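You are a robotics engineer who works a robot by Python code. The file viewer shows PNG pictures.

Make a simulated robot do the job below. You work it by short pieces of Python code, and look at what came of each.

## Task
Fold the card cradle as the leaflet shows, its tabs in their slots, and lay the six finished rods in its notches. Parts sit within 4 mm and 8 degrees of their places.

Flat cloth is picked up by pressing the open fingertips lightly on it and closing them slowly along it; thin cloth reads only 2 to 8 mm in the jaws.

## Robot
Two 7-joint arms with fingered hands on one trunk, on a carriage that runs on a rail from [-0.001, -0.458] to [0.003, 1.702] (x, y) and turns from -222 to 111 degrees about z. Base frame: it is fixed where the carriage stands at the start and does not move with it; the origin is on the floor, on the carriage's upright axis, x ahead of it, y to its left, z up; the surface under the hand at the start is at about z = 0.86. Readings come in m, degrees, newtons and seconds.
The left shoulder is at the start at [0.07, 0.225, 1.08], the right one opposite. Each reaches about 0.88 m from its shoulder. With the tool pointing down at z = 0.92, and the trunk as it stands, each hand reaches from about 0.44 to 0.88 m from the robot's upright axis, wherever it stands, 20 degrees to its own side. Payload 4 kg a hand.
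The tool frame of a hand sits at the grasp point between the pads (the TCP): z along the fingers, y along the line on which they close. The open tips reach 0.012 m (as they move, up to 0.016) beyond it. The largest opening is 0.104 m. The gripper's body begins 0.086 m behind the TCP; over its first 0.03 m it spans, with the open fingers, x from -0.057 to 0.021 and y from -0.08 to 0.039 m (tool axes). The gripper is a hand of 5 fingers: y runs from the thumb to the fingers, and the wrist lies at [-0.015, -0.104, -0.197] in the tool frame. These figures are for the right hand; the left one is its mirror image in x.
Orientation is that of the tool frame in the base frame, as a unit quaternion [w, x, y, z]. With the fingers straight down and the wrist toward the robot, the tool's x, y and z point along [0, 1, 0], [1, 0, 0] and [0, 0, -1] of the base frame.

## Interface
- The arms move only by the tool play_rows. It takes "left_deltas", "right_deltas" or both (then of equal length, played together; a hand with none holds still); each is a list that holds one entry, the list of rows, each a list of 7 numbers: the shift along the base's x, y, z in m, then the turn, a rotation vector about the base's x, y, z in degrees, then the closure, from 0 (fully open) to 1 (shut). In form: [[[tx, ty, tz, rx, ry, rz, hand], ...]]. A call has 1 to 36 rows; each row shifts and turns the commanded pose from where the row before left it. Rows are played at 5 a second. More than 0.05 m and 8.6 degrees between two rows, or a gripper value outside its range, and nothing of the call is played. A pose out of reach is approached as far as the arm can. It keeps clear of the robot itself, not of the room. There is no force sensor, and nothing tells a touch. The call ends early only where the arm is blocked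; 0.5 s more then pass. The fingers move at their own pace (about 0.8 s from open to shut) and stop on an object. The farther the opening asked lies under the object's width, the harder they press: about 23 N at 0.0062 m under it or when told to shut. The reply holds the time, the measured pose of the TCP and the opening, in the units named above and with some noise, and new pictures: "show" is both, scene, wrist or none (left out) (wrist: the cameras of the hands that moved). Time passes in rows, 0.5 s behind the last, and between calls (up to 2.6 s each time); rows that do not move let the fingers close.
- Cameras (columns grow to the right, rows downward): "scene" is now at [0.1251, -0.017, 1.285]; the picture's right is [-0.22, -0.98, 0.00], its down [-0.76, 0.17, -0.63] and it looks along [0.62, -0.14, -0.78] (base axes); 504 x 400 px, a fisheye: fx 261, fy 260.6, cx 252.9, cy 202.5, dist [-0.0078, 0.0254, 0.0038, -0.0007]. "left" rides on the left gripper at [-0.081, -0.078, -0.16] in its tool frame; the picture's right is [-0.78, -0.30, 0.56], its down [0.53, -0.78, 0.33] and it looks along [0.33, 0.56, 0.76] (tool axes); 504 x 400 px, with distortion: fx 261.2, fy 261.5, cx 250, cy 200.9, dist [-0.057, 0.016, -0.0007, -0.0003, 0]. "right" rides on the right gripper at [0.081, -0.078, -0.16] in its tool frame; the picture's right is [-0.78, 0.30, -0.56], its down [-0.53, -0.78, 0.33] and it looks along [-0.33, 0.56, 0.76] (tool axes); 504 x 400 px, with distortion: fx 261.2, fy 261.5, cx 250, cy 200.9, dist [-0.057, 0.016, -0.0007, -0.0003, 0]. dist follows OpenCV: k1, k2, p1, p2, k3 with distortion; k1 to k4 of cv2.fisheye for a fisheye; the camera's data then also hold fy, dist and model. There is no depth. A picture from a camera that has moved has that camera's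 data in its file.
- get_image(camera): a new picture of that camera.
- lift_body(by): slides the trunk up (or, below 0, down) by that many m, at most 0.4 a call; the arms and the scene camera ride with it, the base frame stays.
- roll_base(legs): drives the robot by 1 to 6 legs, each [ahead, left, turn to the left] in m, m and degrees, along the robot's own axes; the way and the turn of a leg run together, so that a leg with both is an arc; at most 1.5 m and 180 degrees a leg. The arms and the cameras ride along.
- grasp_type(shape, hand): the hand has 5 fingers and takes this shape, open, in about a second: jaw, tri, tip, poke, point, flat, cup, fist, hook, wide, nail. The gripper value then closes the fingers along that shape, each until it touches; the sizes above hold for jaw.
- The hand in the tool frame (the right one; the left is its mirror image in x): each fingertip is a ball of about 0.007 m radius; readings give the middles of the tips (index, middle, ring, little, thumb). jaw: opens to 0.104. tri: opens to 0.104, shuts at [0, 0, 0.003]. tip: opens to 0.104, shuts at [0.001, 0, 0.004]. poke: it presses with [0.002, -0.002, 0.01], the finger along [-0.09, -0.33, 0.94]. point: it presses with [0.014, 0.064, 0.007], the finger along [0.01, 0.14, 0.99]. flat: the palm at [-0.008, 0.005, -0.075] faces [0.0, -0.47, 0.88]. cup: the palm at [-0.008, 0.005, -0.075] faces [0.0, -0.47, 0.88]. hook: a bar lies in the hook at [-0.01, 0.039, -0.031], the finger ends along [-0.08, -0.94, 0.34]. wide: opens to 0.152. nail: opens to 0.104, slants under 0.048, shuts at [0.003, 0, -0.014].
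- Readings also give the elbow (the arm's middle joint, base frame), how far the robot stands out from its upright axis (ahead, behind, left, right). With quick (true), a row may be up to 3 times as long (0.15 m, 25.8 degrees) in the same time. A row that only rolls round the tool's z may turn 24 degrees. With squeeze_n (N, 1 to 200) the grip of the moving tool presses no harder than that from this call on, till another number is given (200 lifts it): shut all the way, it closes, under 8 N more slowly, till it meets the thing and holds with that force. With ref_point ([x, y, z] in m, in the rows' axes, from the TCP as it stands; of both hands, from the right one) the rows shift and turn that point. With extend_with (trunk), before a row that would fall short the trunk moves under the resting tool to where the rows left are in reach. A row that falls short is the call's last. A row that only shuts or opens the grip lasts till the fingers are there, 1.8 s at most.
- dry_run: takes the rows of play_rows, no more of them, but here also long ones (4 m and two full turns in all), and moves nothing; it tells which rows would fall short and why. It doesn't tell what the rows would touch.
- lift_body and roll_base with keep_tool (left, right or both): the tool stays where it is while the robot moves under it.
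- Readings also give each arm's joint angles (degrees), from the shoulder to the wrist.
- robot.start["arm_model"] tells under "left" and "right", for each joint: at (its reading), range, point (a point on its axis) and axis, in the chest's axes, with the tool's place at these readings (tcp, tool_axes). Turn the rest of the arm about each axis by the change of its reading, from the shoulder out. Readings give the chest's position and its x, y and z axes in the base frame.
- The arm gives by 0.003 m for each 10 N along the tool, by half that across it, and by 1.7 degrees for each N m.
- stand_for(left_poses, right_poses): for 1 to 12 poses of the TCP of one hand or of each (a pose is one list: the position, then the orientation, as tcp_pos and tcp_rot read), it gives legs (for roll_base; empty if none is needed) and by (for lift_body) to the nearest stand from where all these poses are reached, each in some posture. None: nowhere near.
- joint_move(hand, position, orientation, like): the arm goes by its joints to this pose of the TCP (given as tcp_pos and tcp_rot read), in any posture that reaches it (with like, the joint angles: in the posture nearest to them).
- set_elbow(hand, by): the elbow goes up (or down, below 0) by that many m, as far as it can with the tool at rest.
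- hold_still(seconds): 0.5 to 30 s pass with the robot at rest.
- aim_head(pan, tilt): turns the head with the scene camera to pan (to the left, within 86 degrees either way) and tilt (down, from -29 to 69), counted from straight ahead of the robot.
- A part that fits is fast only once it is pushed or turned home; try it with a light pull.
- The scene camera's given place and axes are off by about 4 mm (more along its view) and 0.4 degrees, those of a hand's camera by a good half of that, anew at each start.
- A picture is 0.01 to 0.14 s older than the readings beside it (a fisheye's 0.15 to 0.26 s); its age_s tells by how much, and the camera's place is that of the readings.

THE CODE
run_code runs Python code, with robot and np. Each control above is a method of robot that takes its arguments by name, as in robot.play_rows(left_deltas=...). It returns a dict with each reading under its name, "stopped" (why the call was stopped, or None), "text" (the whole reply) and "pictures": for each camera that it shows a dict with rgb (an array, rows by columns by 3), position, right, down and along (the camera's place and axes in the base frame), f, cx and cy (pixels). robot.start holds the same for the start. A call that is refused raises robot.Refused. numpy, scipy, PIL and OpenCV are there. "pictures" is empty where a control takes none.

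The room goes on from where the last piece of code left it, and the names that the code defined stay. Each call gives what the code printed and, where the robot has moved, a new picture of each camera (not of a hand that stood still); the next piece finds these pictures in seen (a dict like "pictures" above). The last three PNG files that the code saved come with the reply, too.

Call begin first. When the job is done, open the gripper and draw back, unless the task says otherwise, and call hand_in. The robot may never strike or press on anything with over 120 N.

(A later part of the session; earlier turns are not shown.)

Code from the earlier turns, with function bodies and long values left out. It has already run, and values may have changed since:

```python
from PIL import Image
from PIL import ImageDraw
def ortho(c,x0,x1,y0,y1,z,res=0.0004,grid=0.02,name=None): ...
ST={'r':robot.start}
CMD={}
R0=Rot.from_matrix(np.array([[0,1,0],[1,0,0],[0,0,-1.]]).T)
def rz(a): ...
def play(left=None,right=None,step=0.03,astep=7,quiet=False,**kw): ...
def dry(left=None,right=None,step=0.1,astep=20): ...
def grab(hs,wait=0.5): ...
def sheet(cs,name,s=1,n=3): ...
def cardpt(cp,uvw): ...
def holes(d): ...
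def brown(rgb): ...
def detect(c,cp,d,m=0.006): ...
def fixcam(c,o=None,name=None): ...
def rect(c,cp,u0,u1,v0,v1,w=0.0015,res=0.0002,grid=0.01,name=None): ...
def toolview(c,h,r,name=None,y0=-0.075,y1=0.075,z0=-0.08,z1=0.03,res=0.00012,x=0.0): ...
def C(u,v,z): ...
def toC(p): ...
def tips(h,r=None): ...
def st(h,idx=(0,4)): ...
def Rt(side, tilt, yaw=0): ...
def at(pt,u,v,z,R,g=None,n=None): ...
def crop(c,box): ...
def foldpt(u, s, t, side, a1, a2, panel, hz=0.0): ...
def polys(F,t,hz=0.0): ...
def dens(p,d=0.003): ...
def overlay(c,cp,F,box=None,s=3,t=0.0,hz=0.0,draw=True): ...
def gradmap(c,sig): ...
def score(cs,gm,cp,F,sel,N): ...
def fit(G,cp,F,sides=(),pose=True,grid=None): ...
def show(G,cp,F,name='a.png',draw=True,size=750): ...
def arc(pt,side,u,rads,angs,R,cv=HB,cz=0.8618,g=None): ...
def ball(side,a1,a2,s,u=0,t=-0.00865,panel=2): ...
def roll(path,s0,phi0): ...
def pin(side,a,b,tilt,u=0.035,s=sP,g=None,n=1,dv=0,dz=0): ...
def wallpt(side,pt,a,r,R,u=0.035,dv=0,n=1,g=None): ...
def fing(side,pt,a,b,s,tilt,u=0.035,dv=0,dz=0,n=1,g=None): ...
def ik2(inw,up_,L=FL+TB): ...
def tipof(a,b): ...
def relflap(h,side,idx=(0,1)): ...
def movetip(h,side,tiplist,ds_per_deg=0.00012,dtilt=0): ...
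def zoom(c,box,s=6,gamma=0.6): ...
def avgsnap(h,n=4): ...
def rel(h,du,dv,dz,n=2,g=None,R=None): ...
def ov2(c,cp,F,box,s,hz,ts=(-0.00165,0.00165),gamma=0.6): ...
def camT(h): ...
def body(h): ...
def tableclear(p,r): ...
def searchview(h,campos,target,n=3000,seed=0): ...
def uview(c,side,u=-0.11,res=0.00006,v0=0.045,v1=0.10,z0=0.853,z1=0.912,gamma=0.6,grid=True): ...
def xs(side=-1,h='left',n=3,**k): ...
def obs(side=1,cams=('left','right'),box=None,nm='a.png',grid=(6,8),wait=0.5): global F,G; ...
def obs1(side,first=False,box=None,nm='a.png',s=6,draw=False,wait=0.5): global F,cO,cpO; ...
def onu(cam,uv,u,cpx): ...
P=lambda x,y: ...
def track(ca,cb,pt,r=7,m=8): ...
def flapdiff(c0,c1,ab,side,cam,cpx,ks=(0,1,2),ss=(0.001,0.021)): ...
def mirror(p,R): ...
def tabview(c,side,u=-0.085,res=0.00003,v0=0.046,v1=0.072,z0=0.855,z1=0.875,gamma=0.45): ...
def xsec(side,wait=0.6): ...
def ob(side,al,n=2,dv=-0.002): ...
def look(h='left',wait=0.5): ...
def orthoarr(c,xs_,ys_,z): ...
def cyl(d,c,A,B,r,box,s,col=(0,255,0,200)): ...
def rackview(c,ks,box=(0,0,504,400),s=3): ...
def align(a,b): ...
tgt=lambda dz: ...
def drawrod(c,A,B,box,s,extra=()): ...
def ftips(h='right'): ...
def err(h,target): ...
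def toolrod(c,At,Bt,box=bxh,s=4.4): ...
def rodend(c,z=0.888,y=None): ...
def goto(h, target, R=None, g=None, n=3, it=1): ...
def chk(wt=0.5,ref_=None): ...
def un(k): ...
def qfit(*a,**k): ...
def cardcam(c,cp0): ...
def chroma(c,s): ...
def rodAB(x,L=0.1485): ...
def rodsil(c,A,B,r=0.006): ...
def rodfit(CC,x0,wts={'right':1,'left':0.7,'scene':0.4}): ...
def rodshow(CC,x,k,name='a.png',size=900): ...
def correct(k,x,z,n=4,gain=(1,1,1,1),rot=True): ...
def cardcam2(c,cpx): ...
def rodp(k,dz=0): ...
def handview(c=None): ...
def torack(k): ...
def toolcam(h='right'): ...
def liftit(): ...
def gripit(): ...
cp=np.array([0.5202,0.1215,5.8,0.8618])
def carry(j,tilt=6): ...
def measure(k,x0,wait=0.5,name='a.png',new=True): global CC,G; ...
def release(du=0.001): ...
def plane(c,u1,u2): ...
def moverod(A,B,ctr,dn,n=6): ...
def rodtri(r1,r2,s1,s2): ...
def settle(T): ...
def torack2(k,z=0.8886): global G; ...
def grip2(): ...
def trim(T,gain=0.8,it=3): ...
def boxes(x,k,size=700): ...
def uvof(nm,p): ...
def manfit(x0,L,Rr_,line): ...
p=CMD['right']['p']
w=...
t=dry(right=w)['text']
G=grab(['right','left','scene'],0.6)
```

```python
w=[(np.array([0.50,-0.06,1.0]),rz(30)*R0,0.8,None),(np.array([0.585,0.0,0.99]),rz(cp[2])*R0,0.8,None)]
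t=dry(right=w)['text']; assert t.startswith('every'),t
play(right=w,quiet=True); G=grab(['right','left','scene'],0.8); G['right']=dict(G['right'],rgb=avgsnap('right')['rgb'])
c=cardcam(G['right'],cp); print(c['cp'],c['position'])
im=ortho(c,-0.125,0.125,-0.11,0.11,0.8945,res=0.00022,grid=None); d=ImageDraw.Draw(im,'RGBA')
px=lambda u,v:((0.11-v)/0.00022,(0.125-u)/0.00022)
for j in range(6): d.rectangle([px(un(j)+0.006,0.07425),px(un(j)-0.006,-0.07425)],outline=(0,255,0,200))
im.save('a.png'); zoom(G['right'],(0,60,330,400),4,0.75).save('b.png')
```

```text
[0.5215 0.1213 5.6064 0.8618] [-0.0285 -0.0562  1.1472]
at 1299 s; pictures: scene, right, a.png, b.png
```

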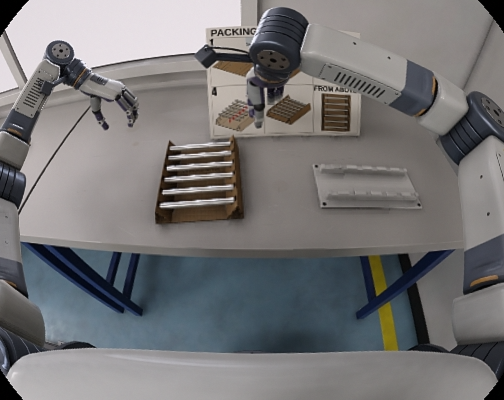

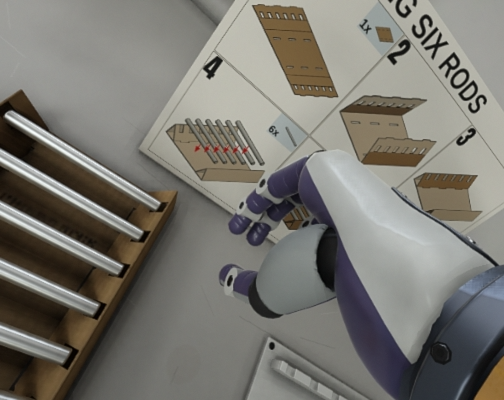

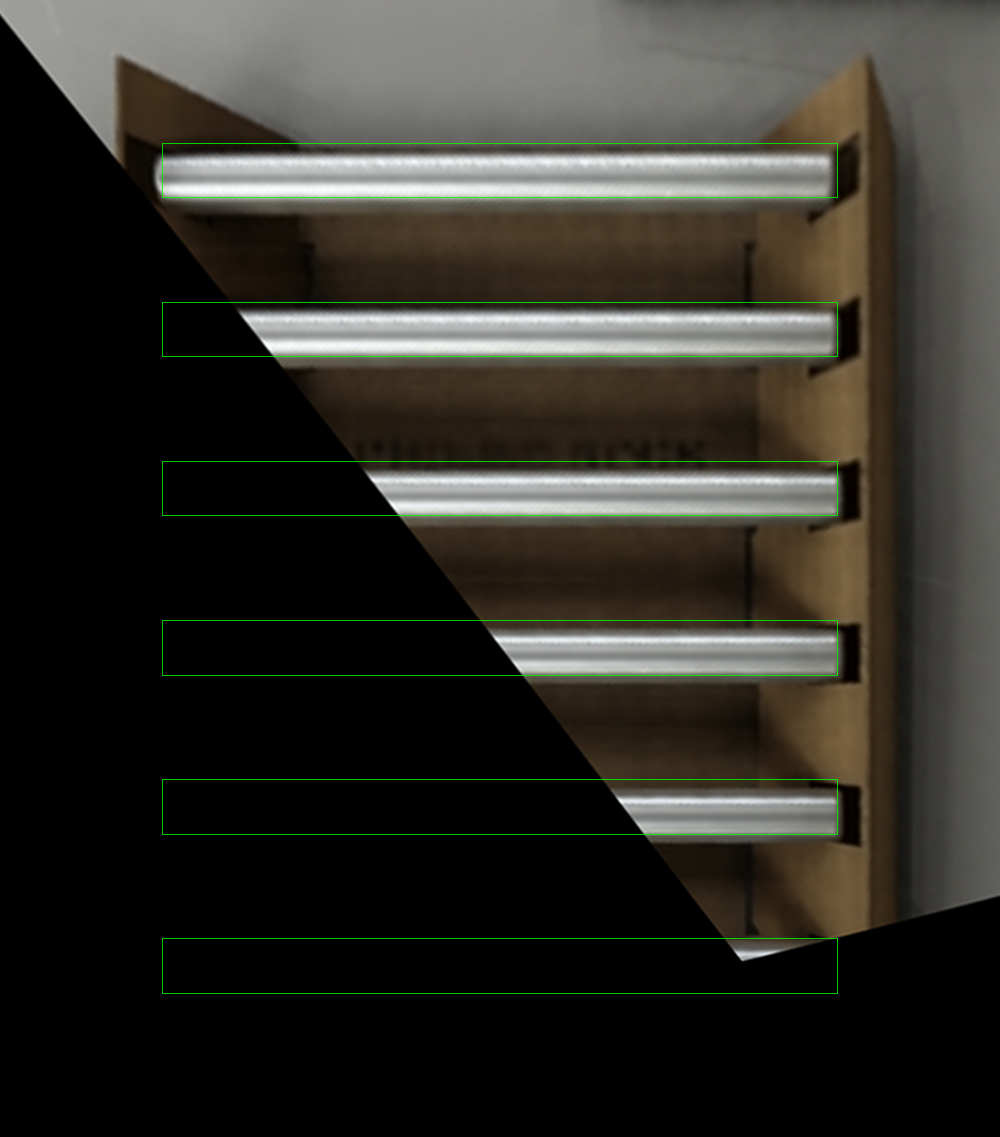

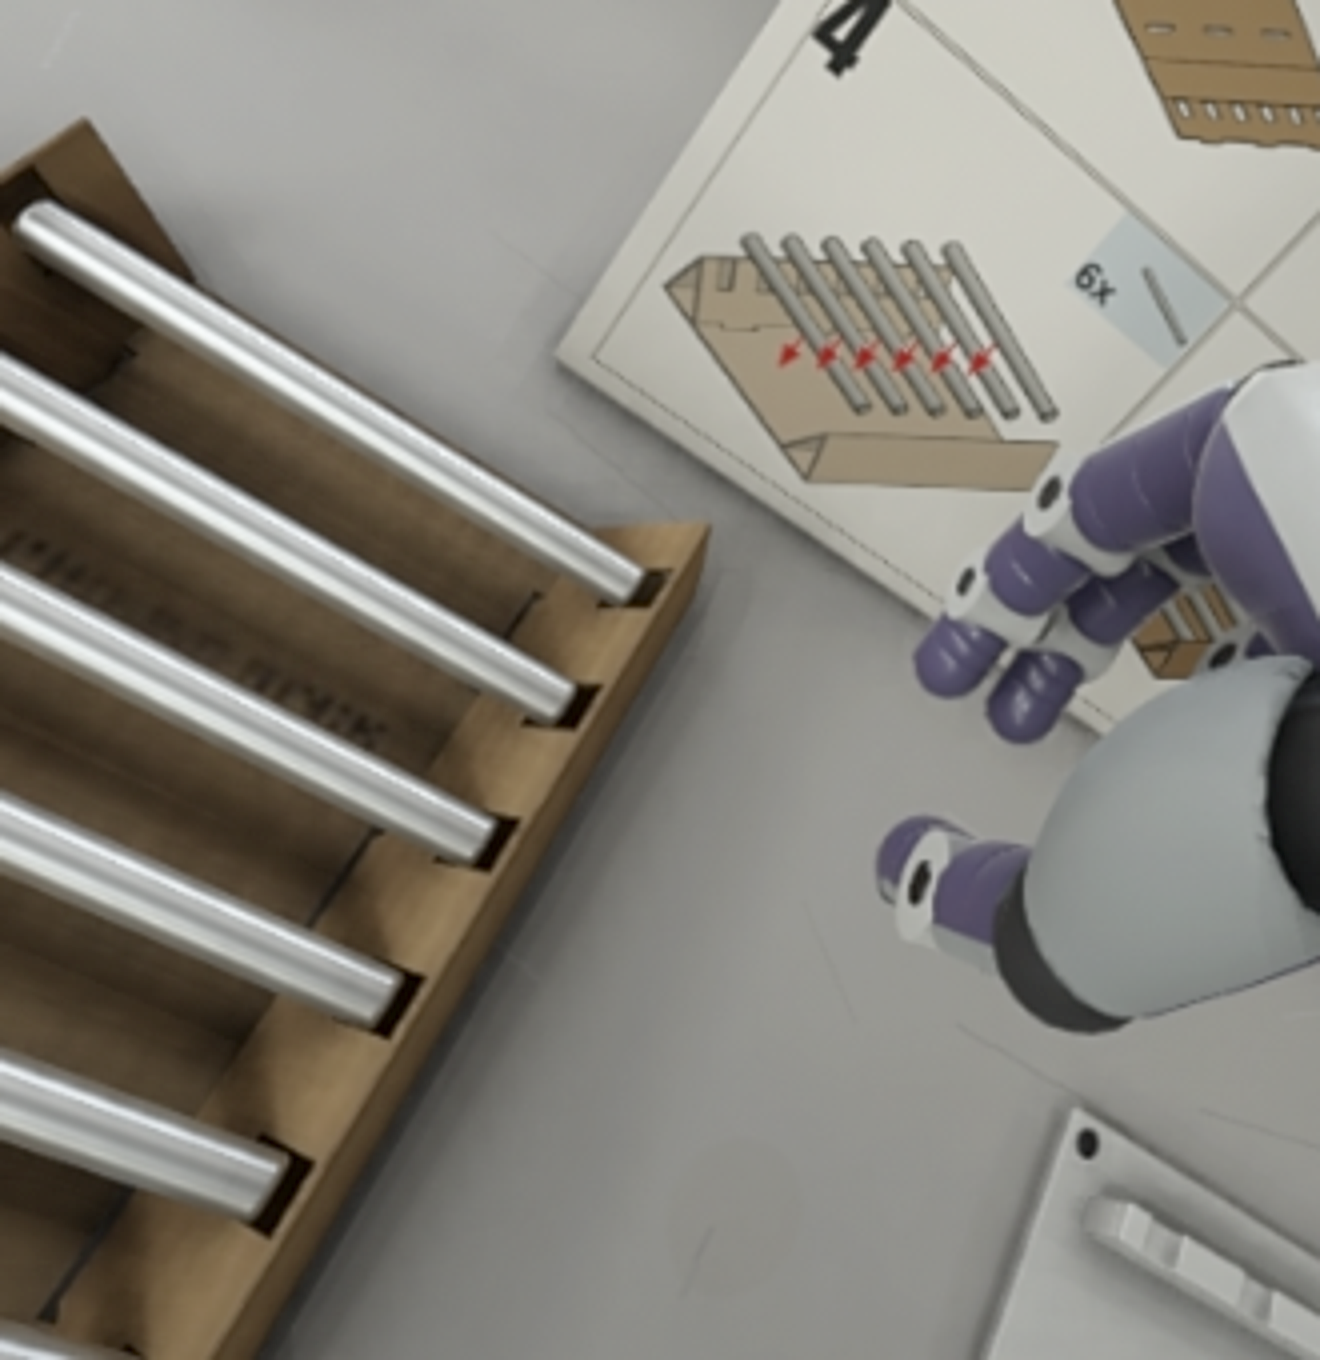

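```python
w=[(np.array([0.53,0.085,0.99]),rz(cp[2])*R0,0.8,None)]
t=dry(right=w)['text']; assert t.startswith('every'),t
play(right=w,quiet=True); G=grab(['right','left','scene'],0.8); G['right']=dict(G['right'],rgb=avgsnap('right')['rgb'])
c=cardcam(G['right'],cp); print(c['cp'],c['position'])
im=ortho(c,-0.125,0.125,-0.11,0.11,0.891,res=0.00022,grid=None); im=Image.fromarray((255*(np.asarray(im)/255.)**0.7).astype(np.uint8)); d=ImageDraw.Draw(im,'RGBA')
for j in range(6): d.rectangle([px(un(j)+0.006,0.07425),px(un(j)-0.006,-0.07425)],outline=(0,255,0,200))
im.save('a.png'); zoom(G['right'],(20,60,330,400),4,0.6).save('b.png')
```

```text
[0.521  0.1223 5.8313 0.8618] [-0.0747  0.0299  1.1489]
at 1301 s; pictures: scene, right, a.png, b.png
```

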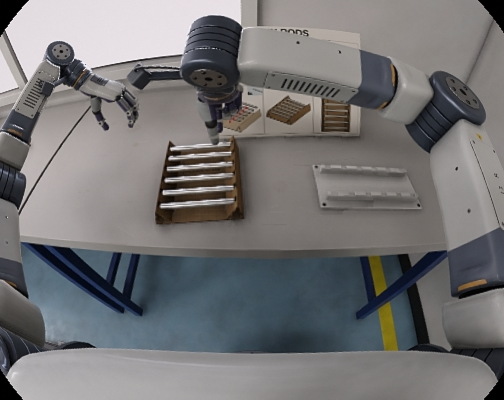

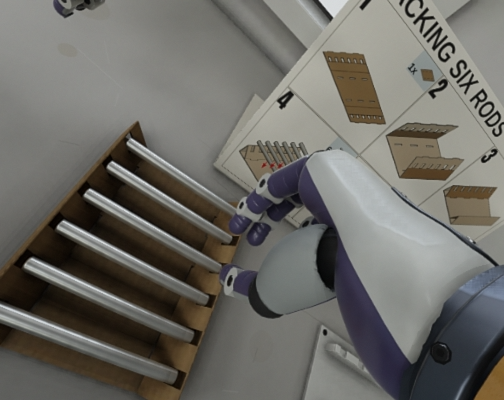

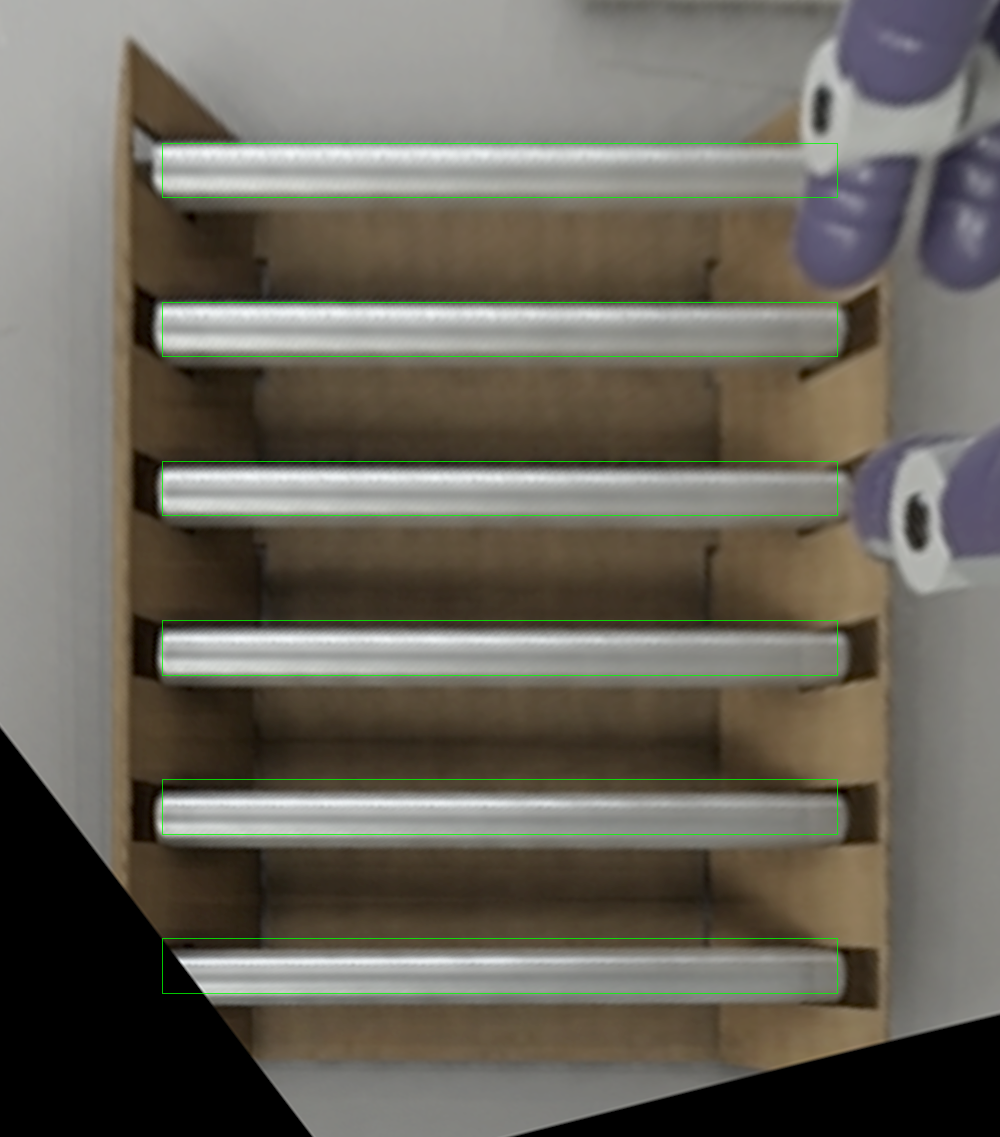

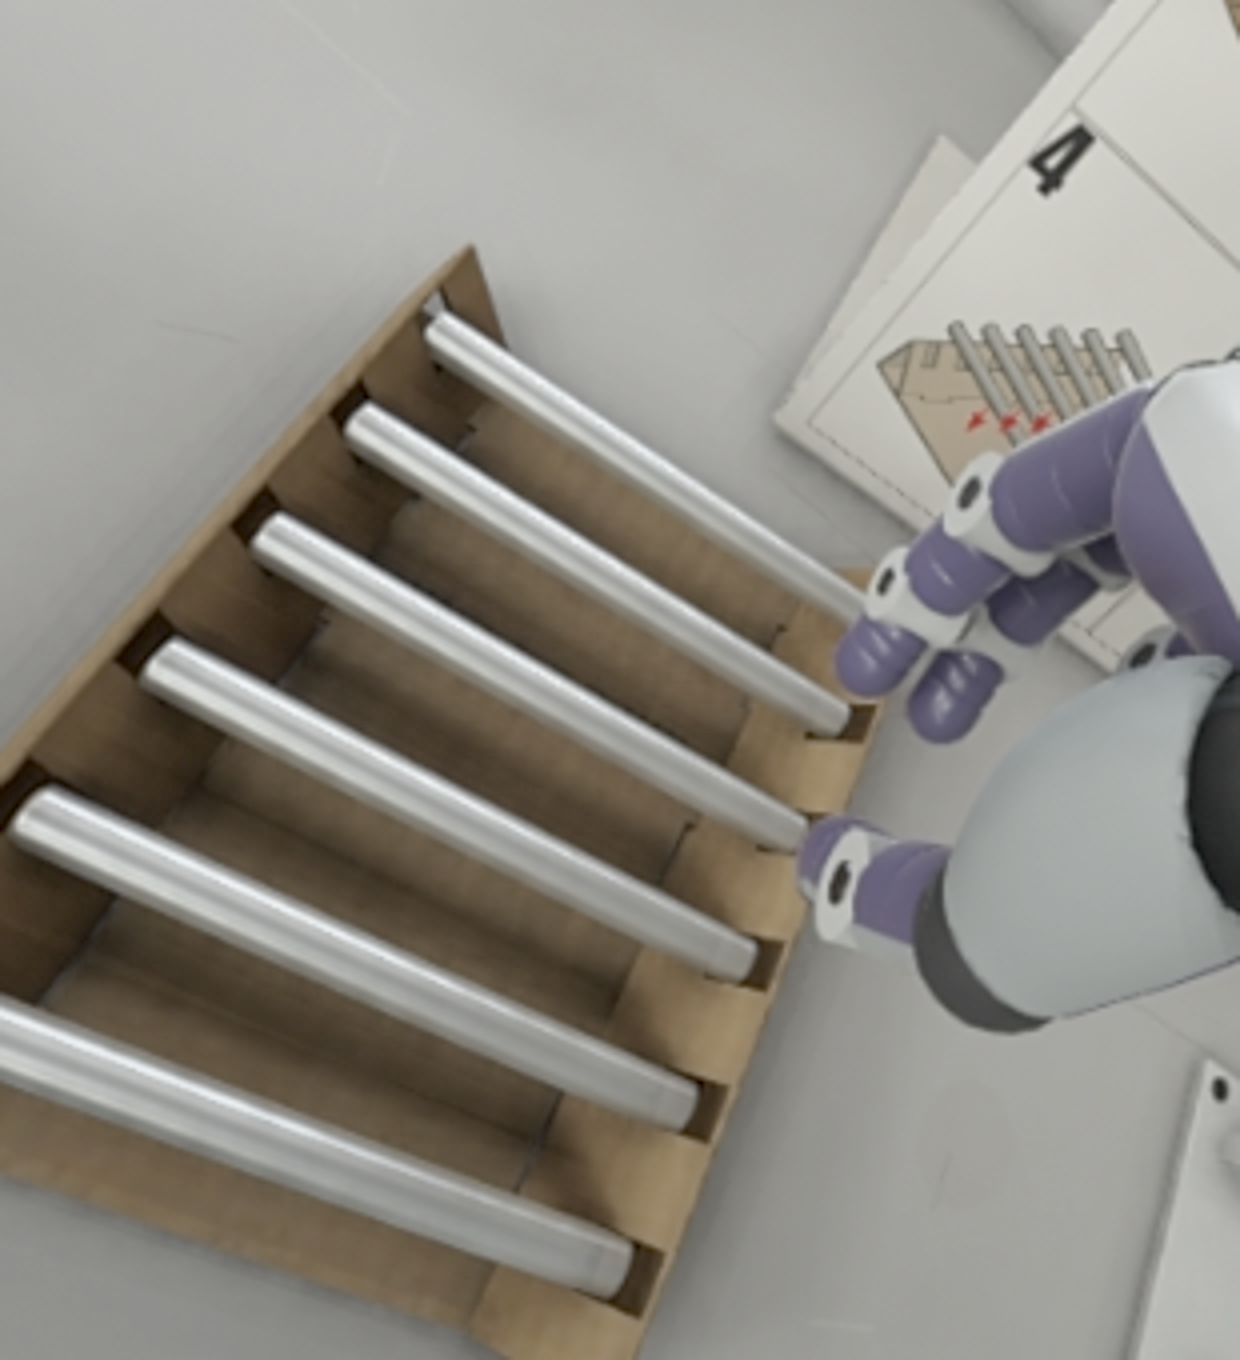

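```python
wr=[(np.array([0.50,-0.05,1.01]),rz(20)*R0,0.6,None),(np.array([0.46,-0.22,1.02]),rz(35)*R0,0.0,None)]
pl=CMD['left']['p']
wl=[(pl+[0,0.01,0.05],None,0.3,3),(np.array([0.50,0.40,1.02]),None,0.0,None)]
t=dry(right=wr,left=wl)['text']; assert t.startswith('every'),t
play(right=wr,left=wl,quiet=True)
G=grab(['scene'],1.0); a=avgsnap('scene')
ST['r']=robot.hold_still(seconds=15); b=avgsnap('scene')
print(ST['r']['right_gripper_width'],ST['r']['left_gripper_width'],ST['r']['right_tcp_pos'],ST['r']['left_tcp_pos'])
print('max change over cradle',np.abs(a['rgb'][130:230,150:250].astype(int)-b['rgb'][130:230,150:250]).max())
sheet([zoom(a,(140,120,260,240),7,0.75),zoom(b,(140,120,260,240),7,0.75)],'a.png',n=2)
```

```text
0.1007 0.1015 [0.4576, -0.2233, 1.0222] [0.5018, 0.398, 1.0213]
max change over cradle 38
at 1320 s; pictures: scene, right, left, a.png
```

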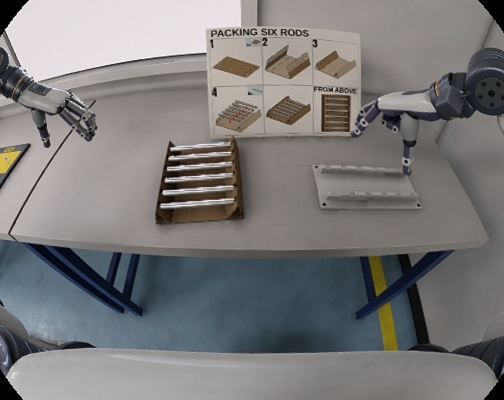

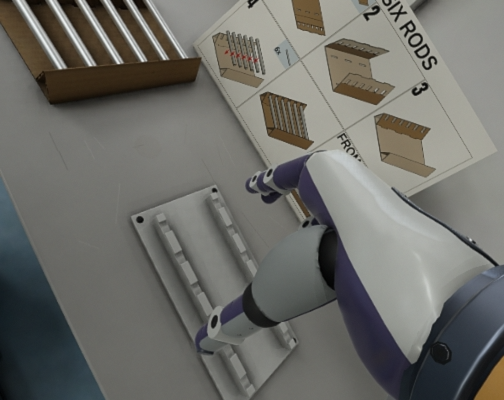

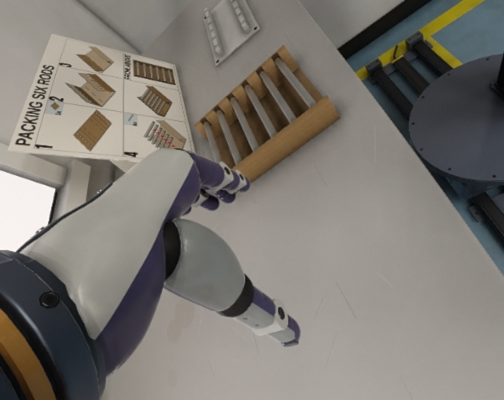

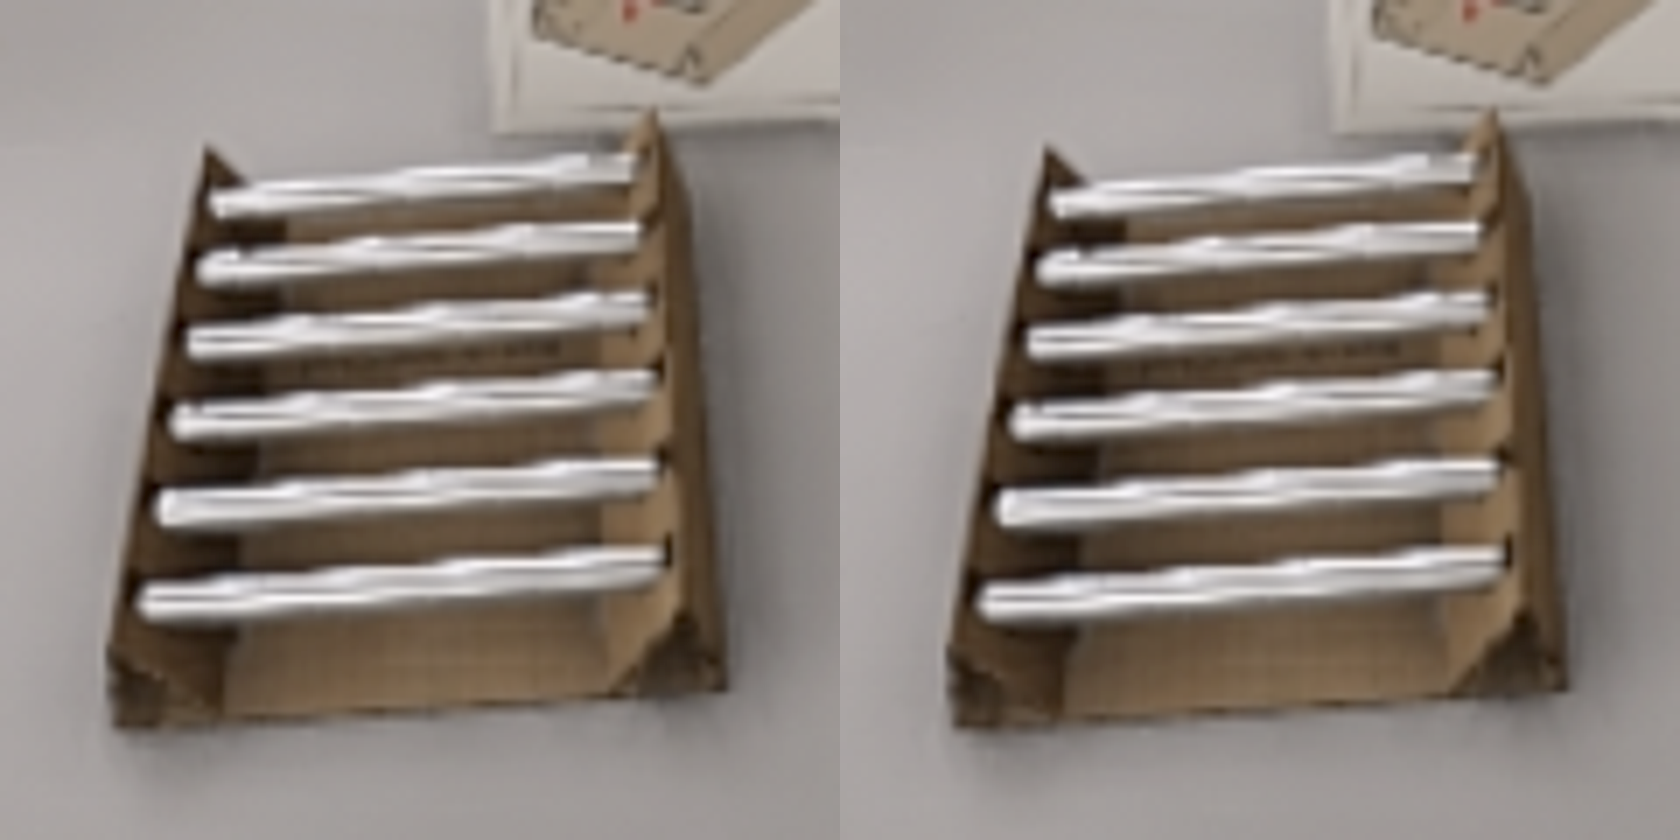

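Request:
hand_in()

```text
Handed in.
```

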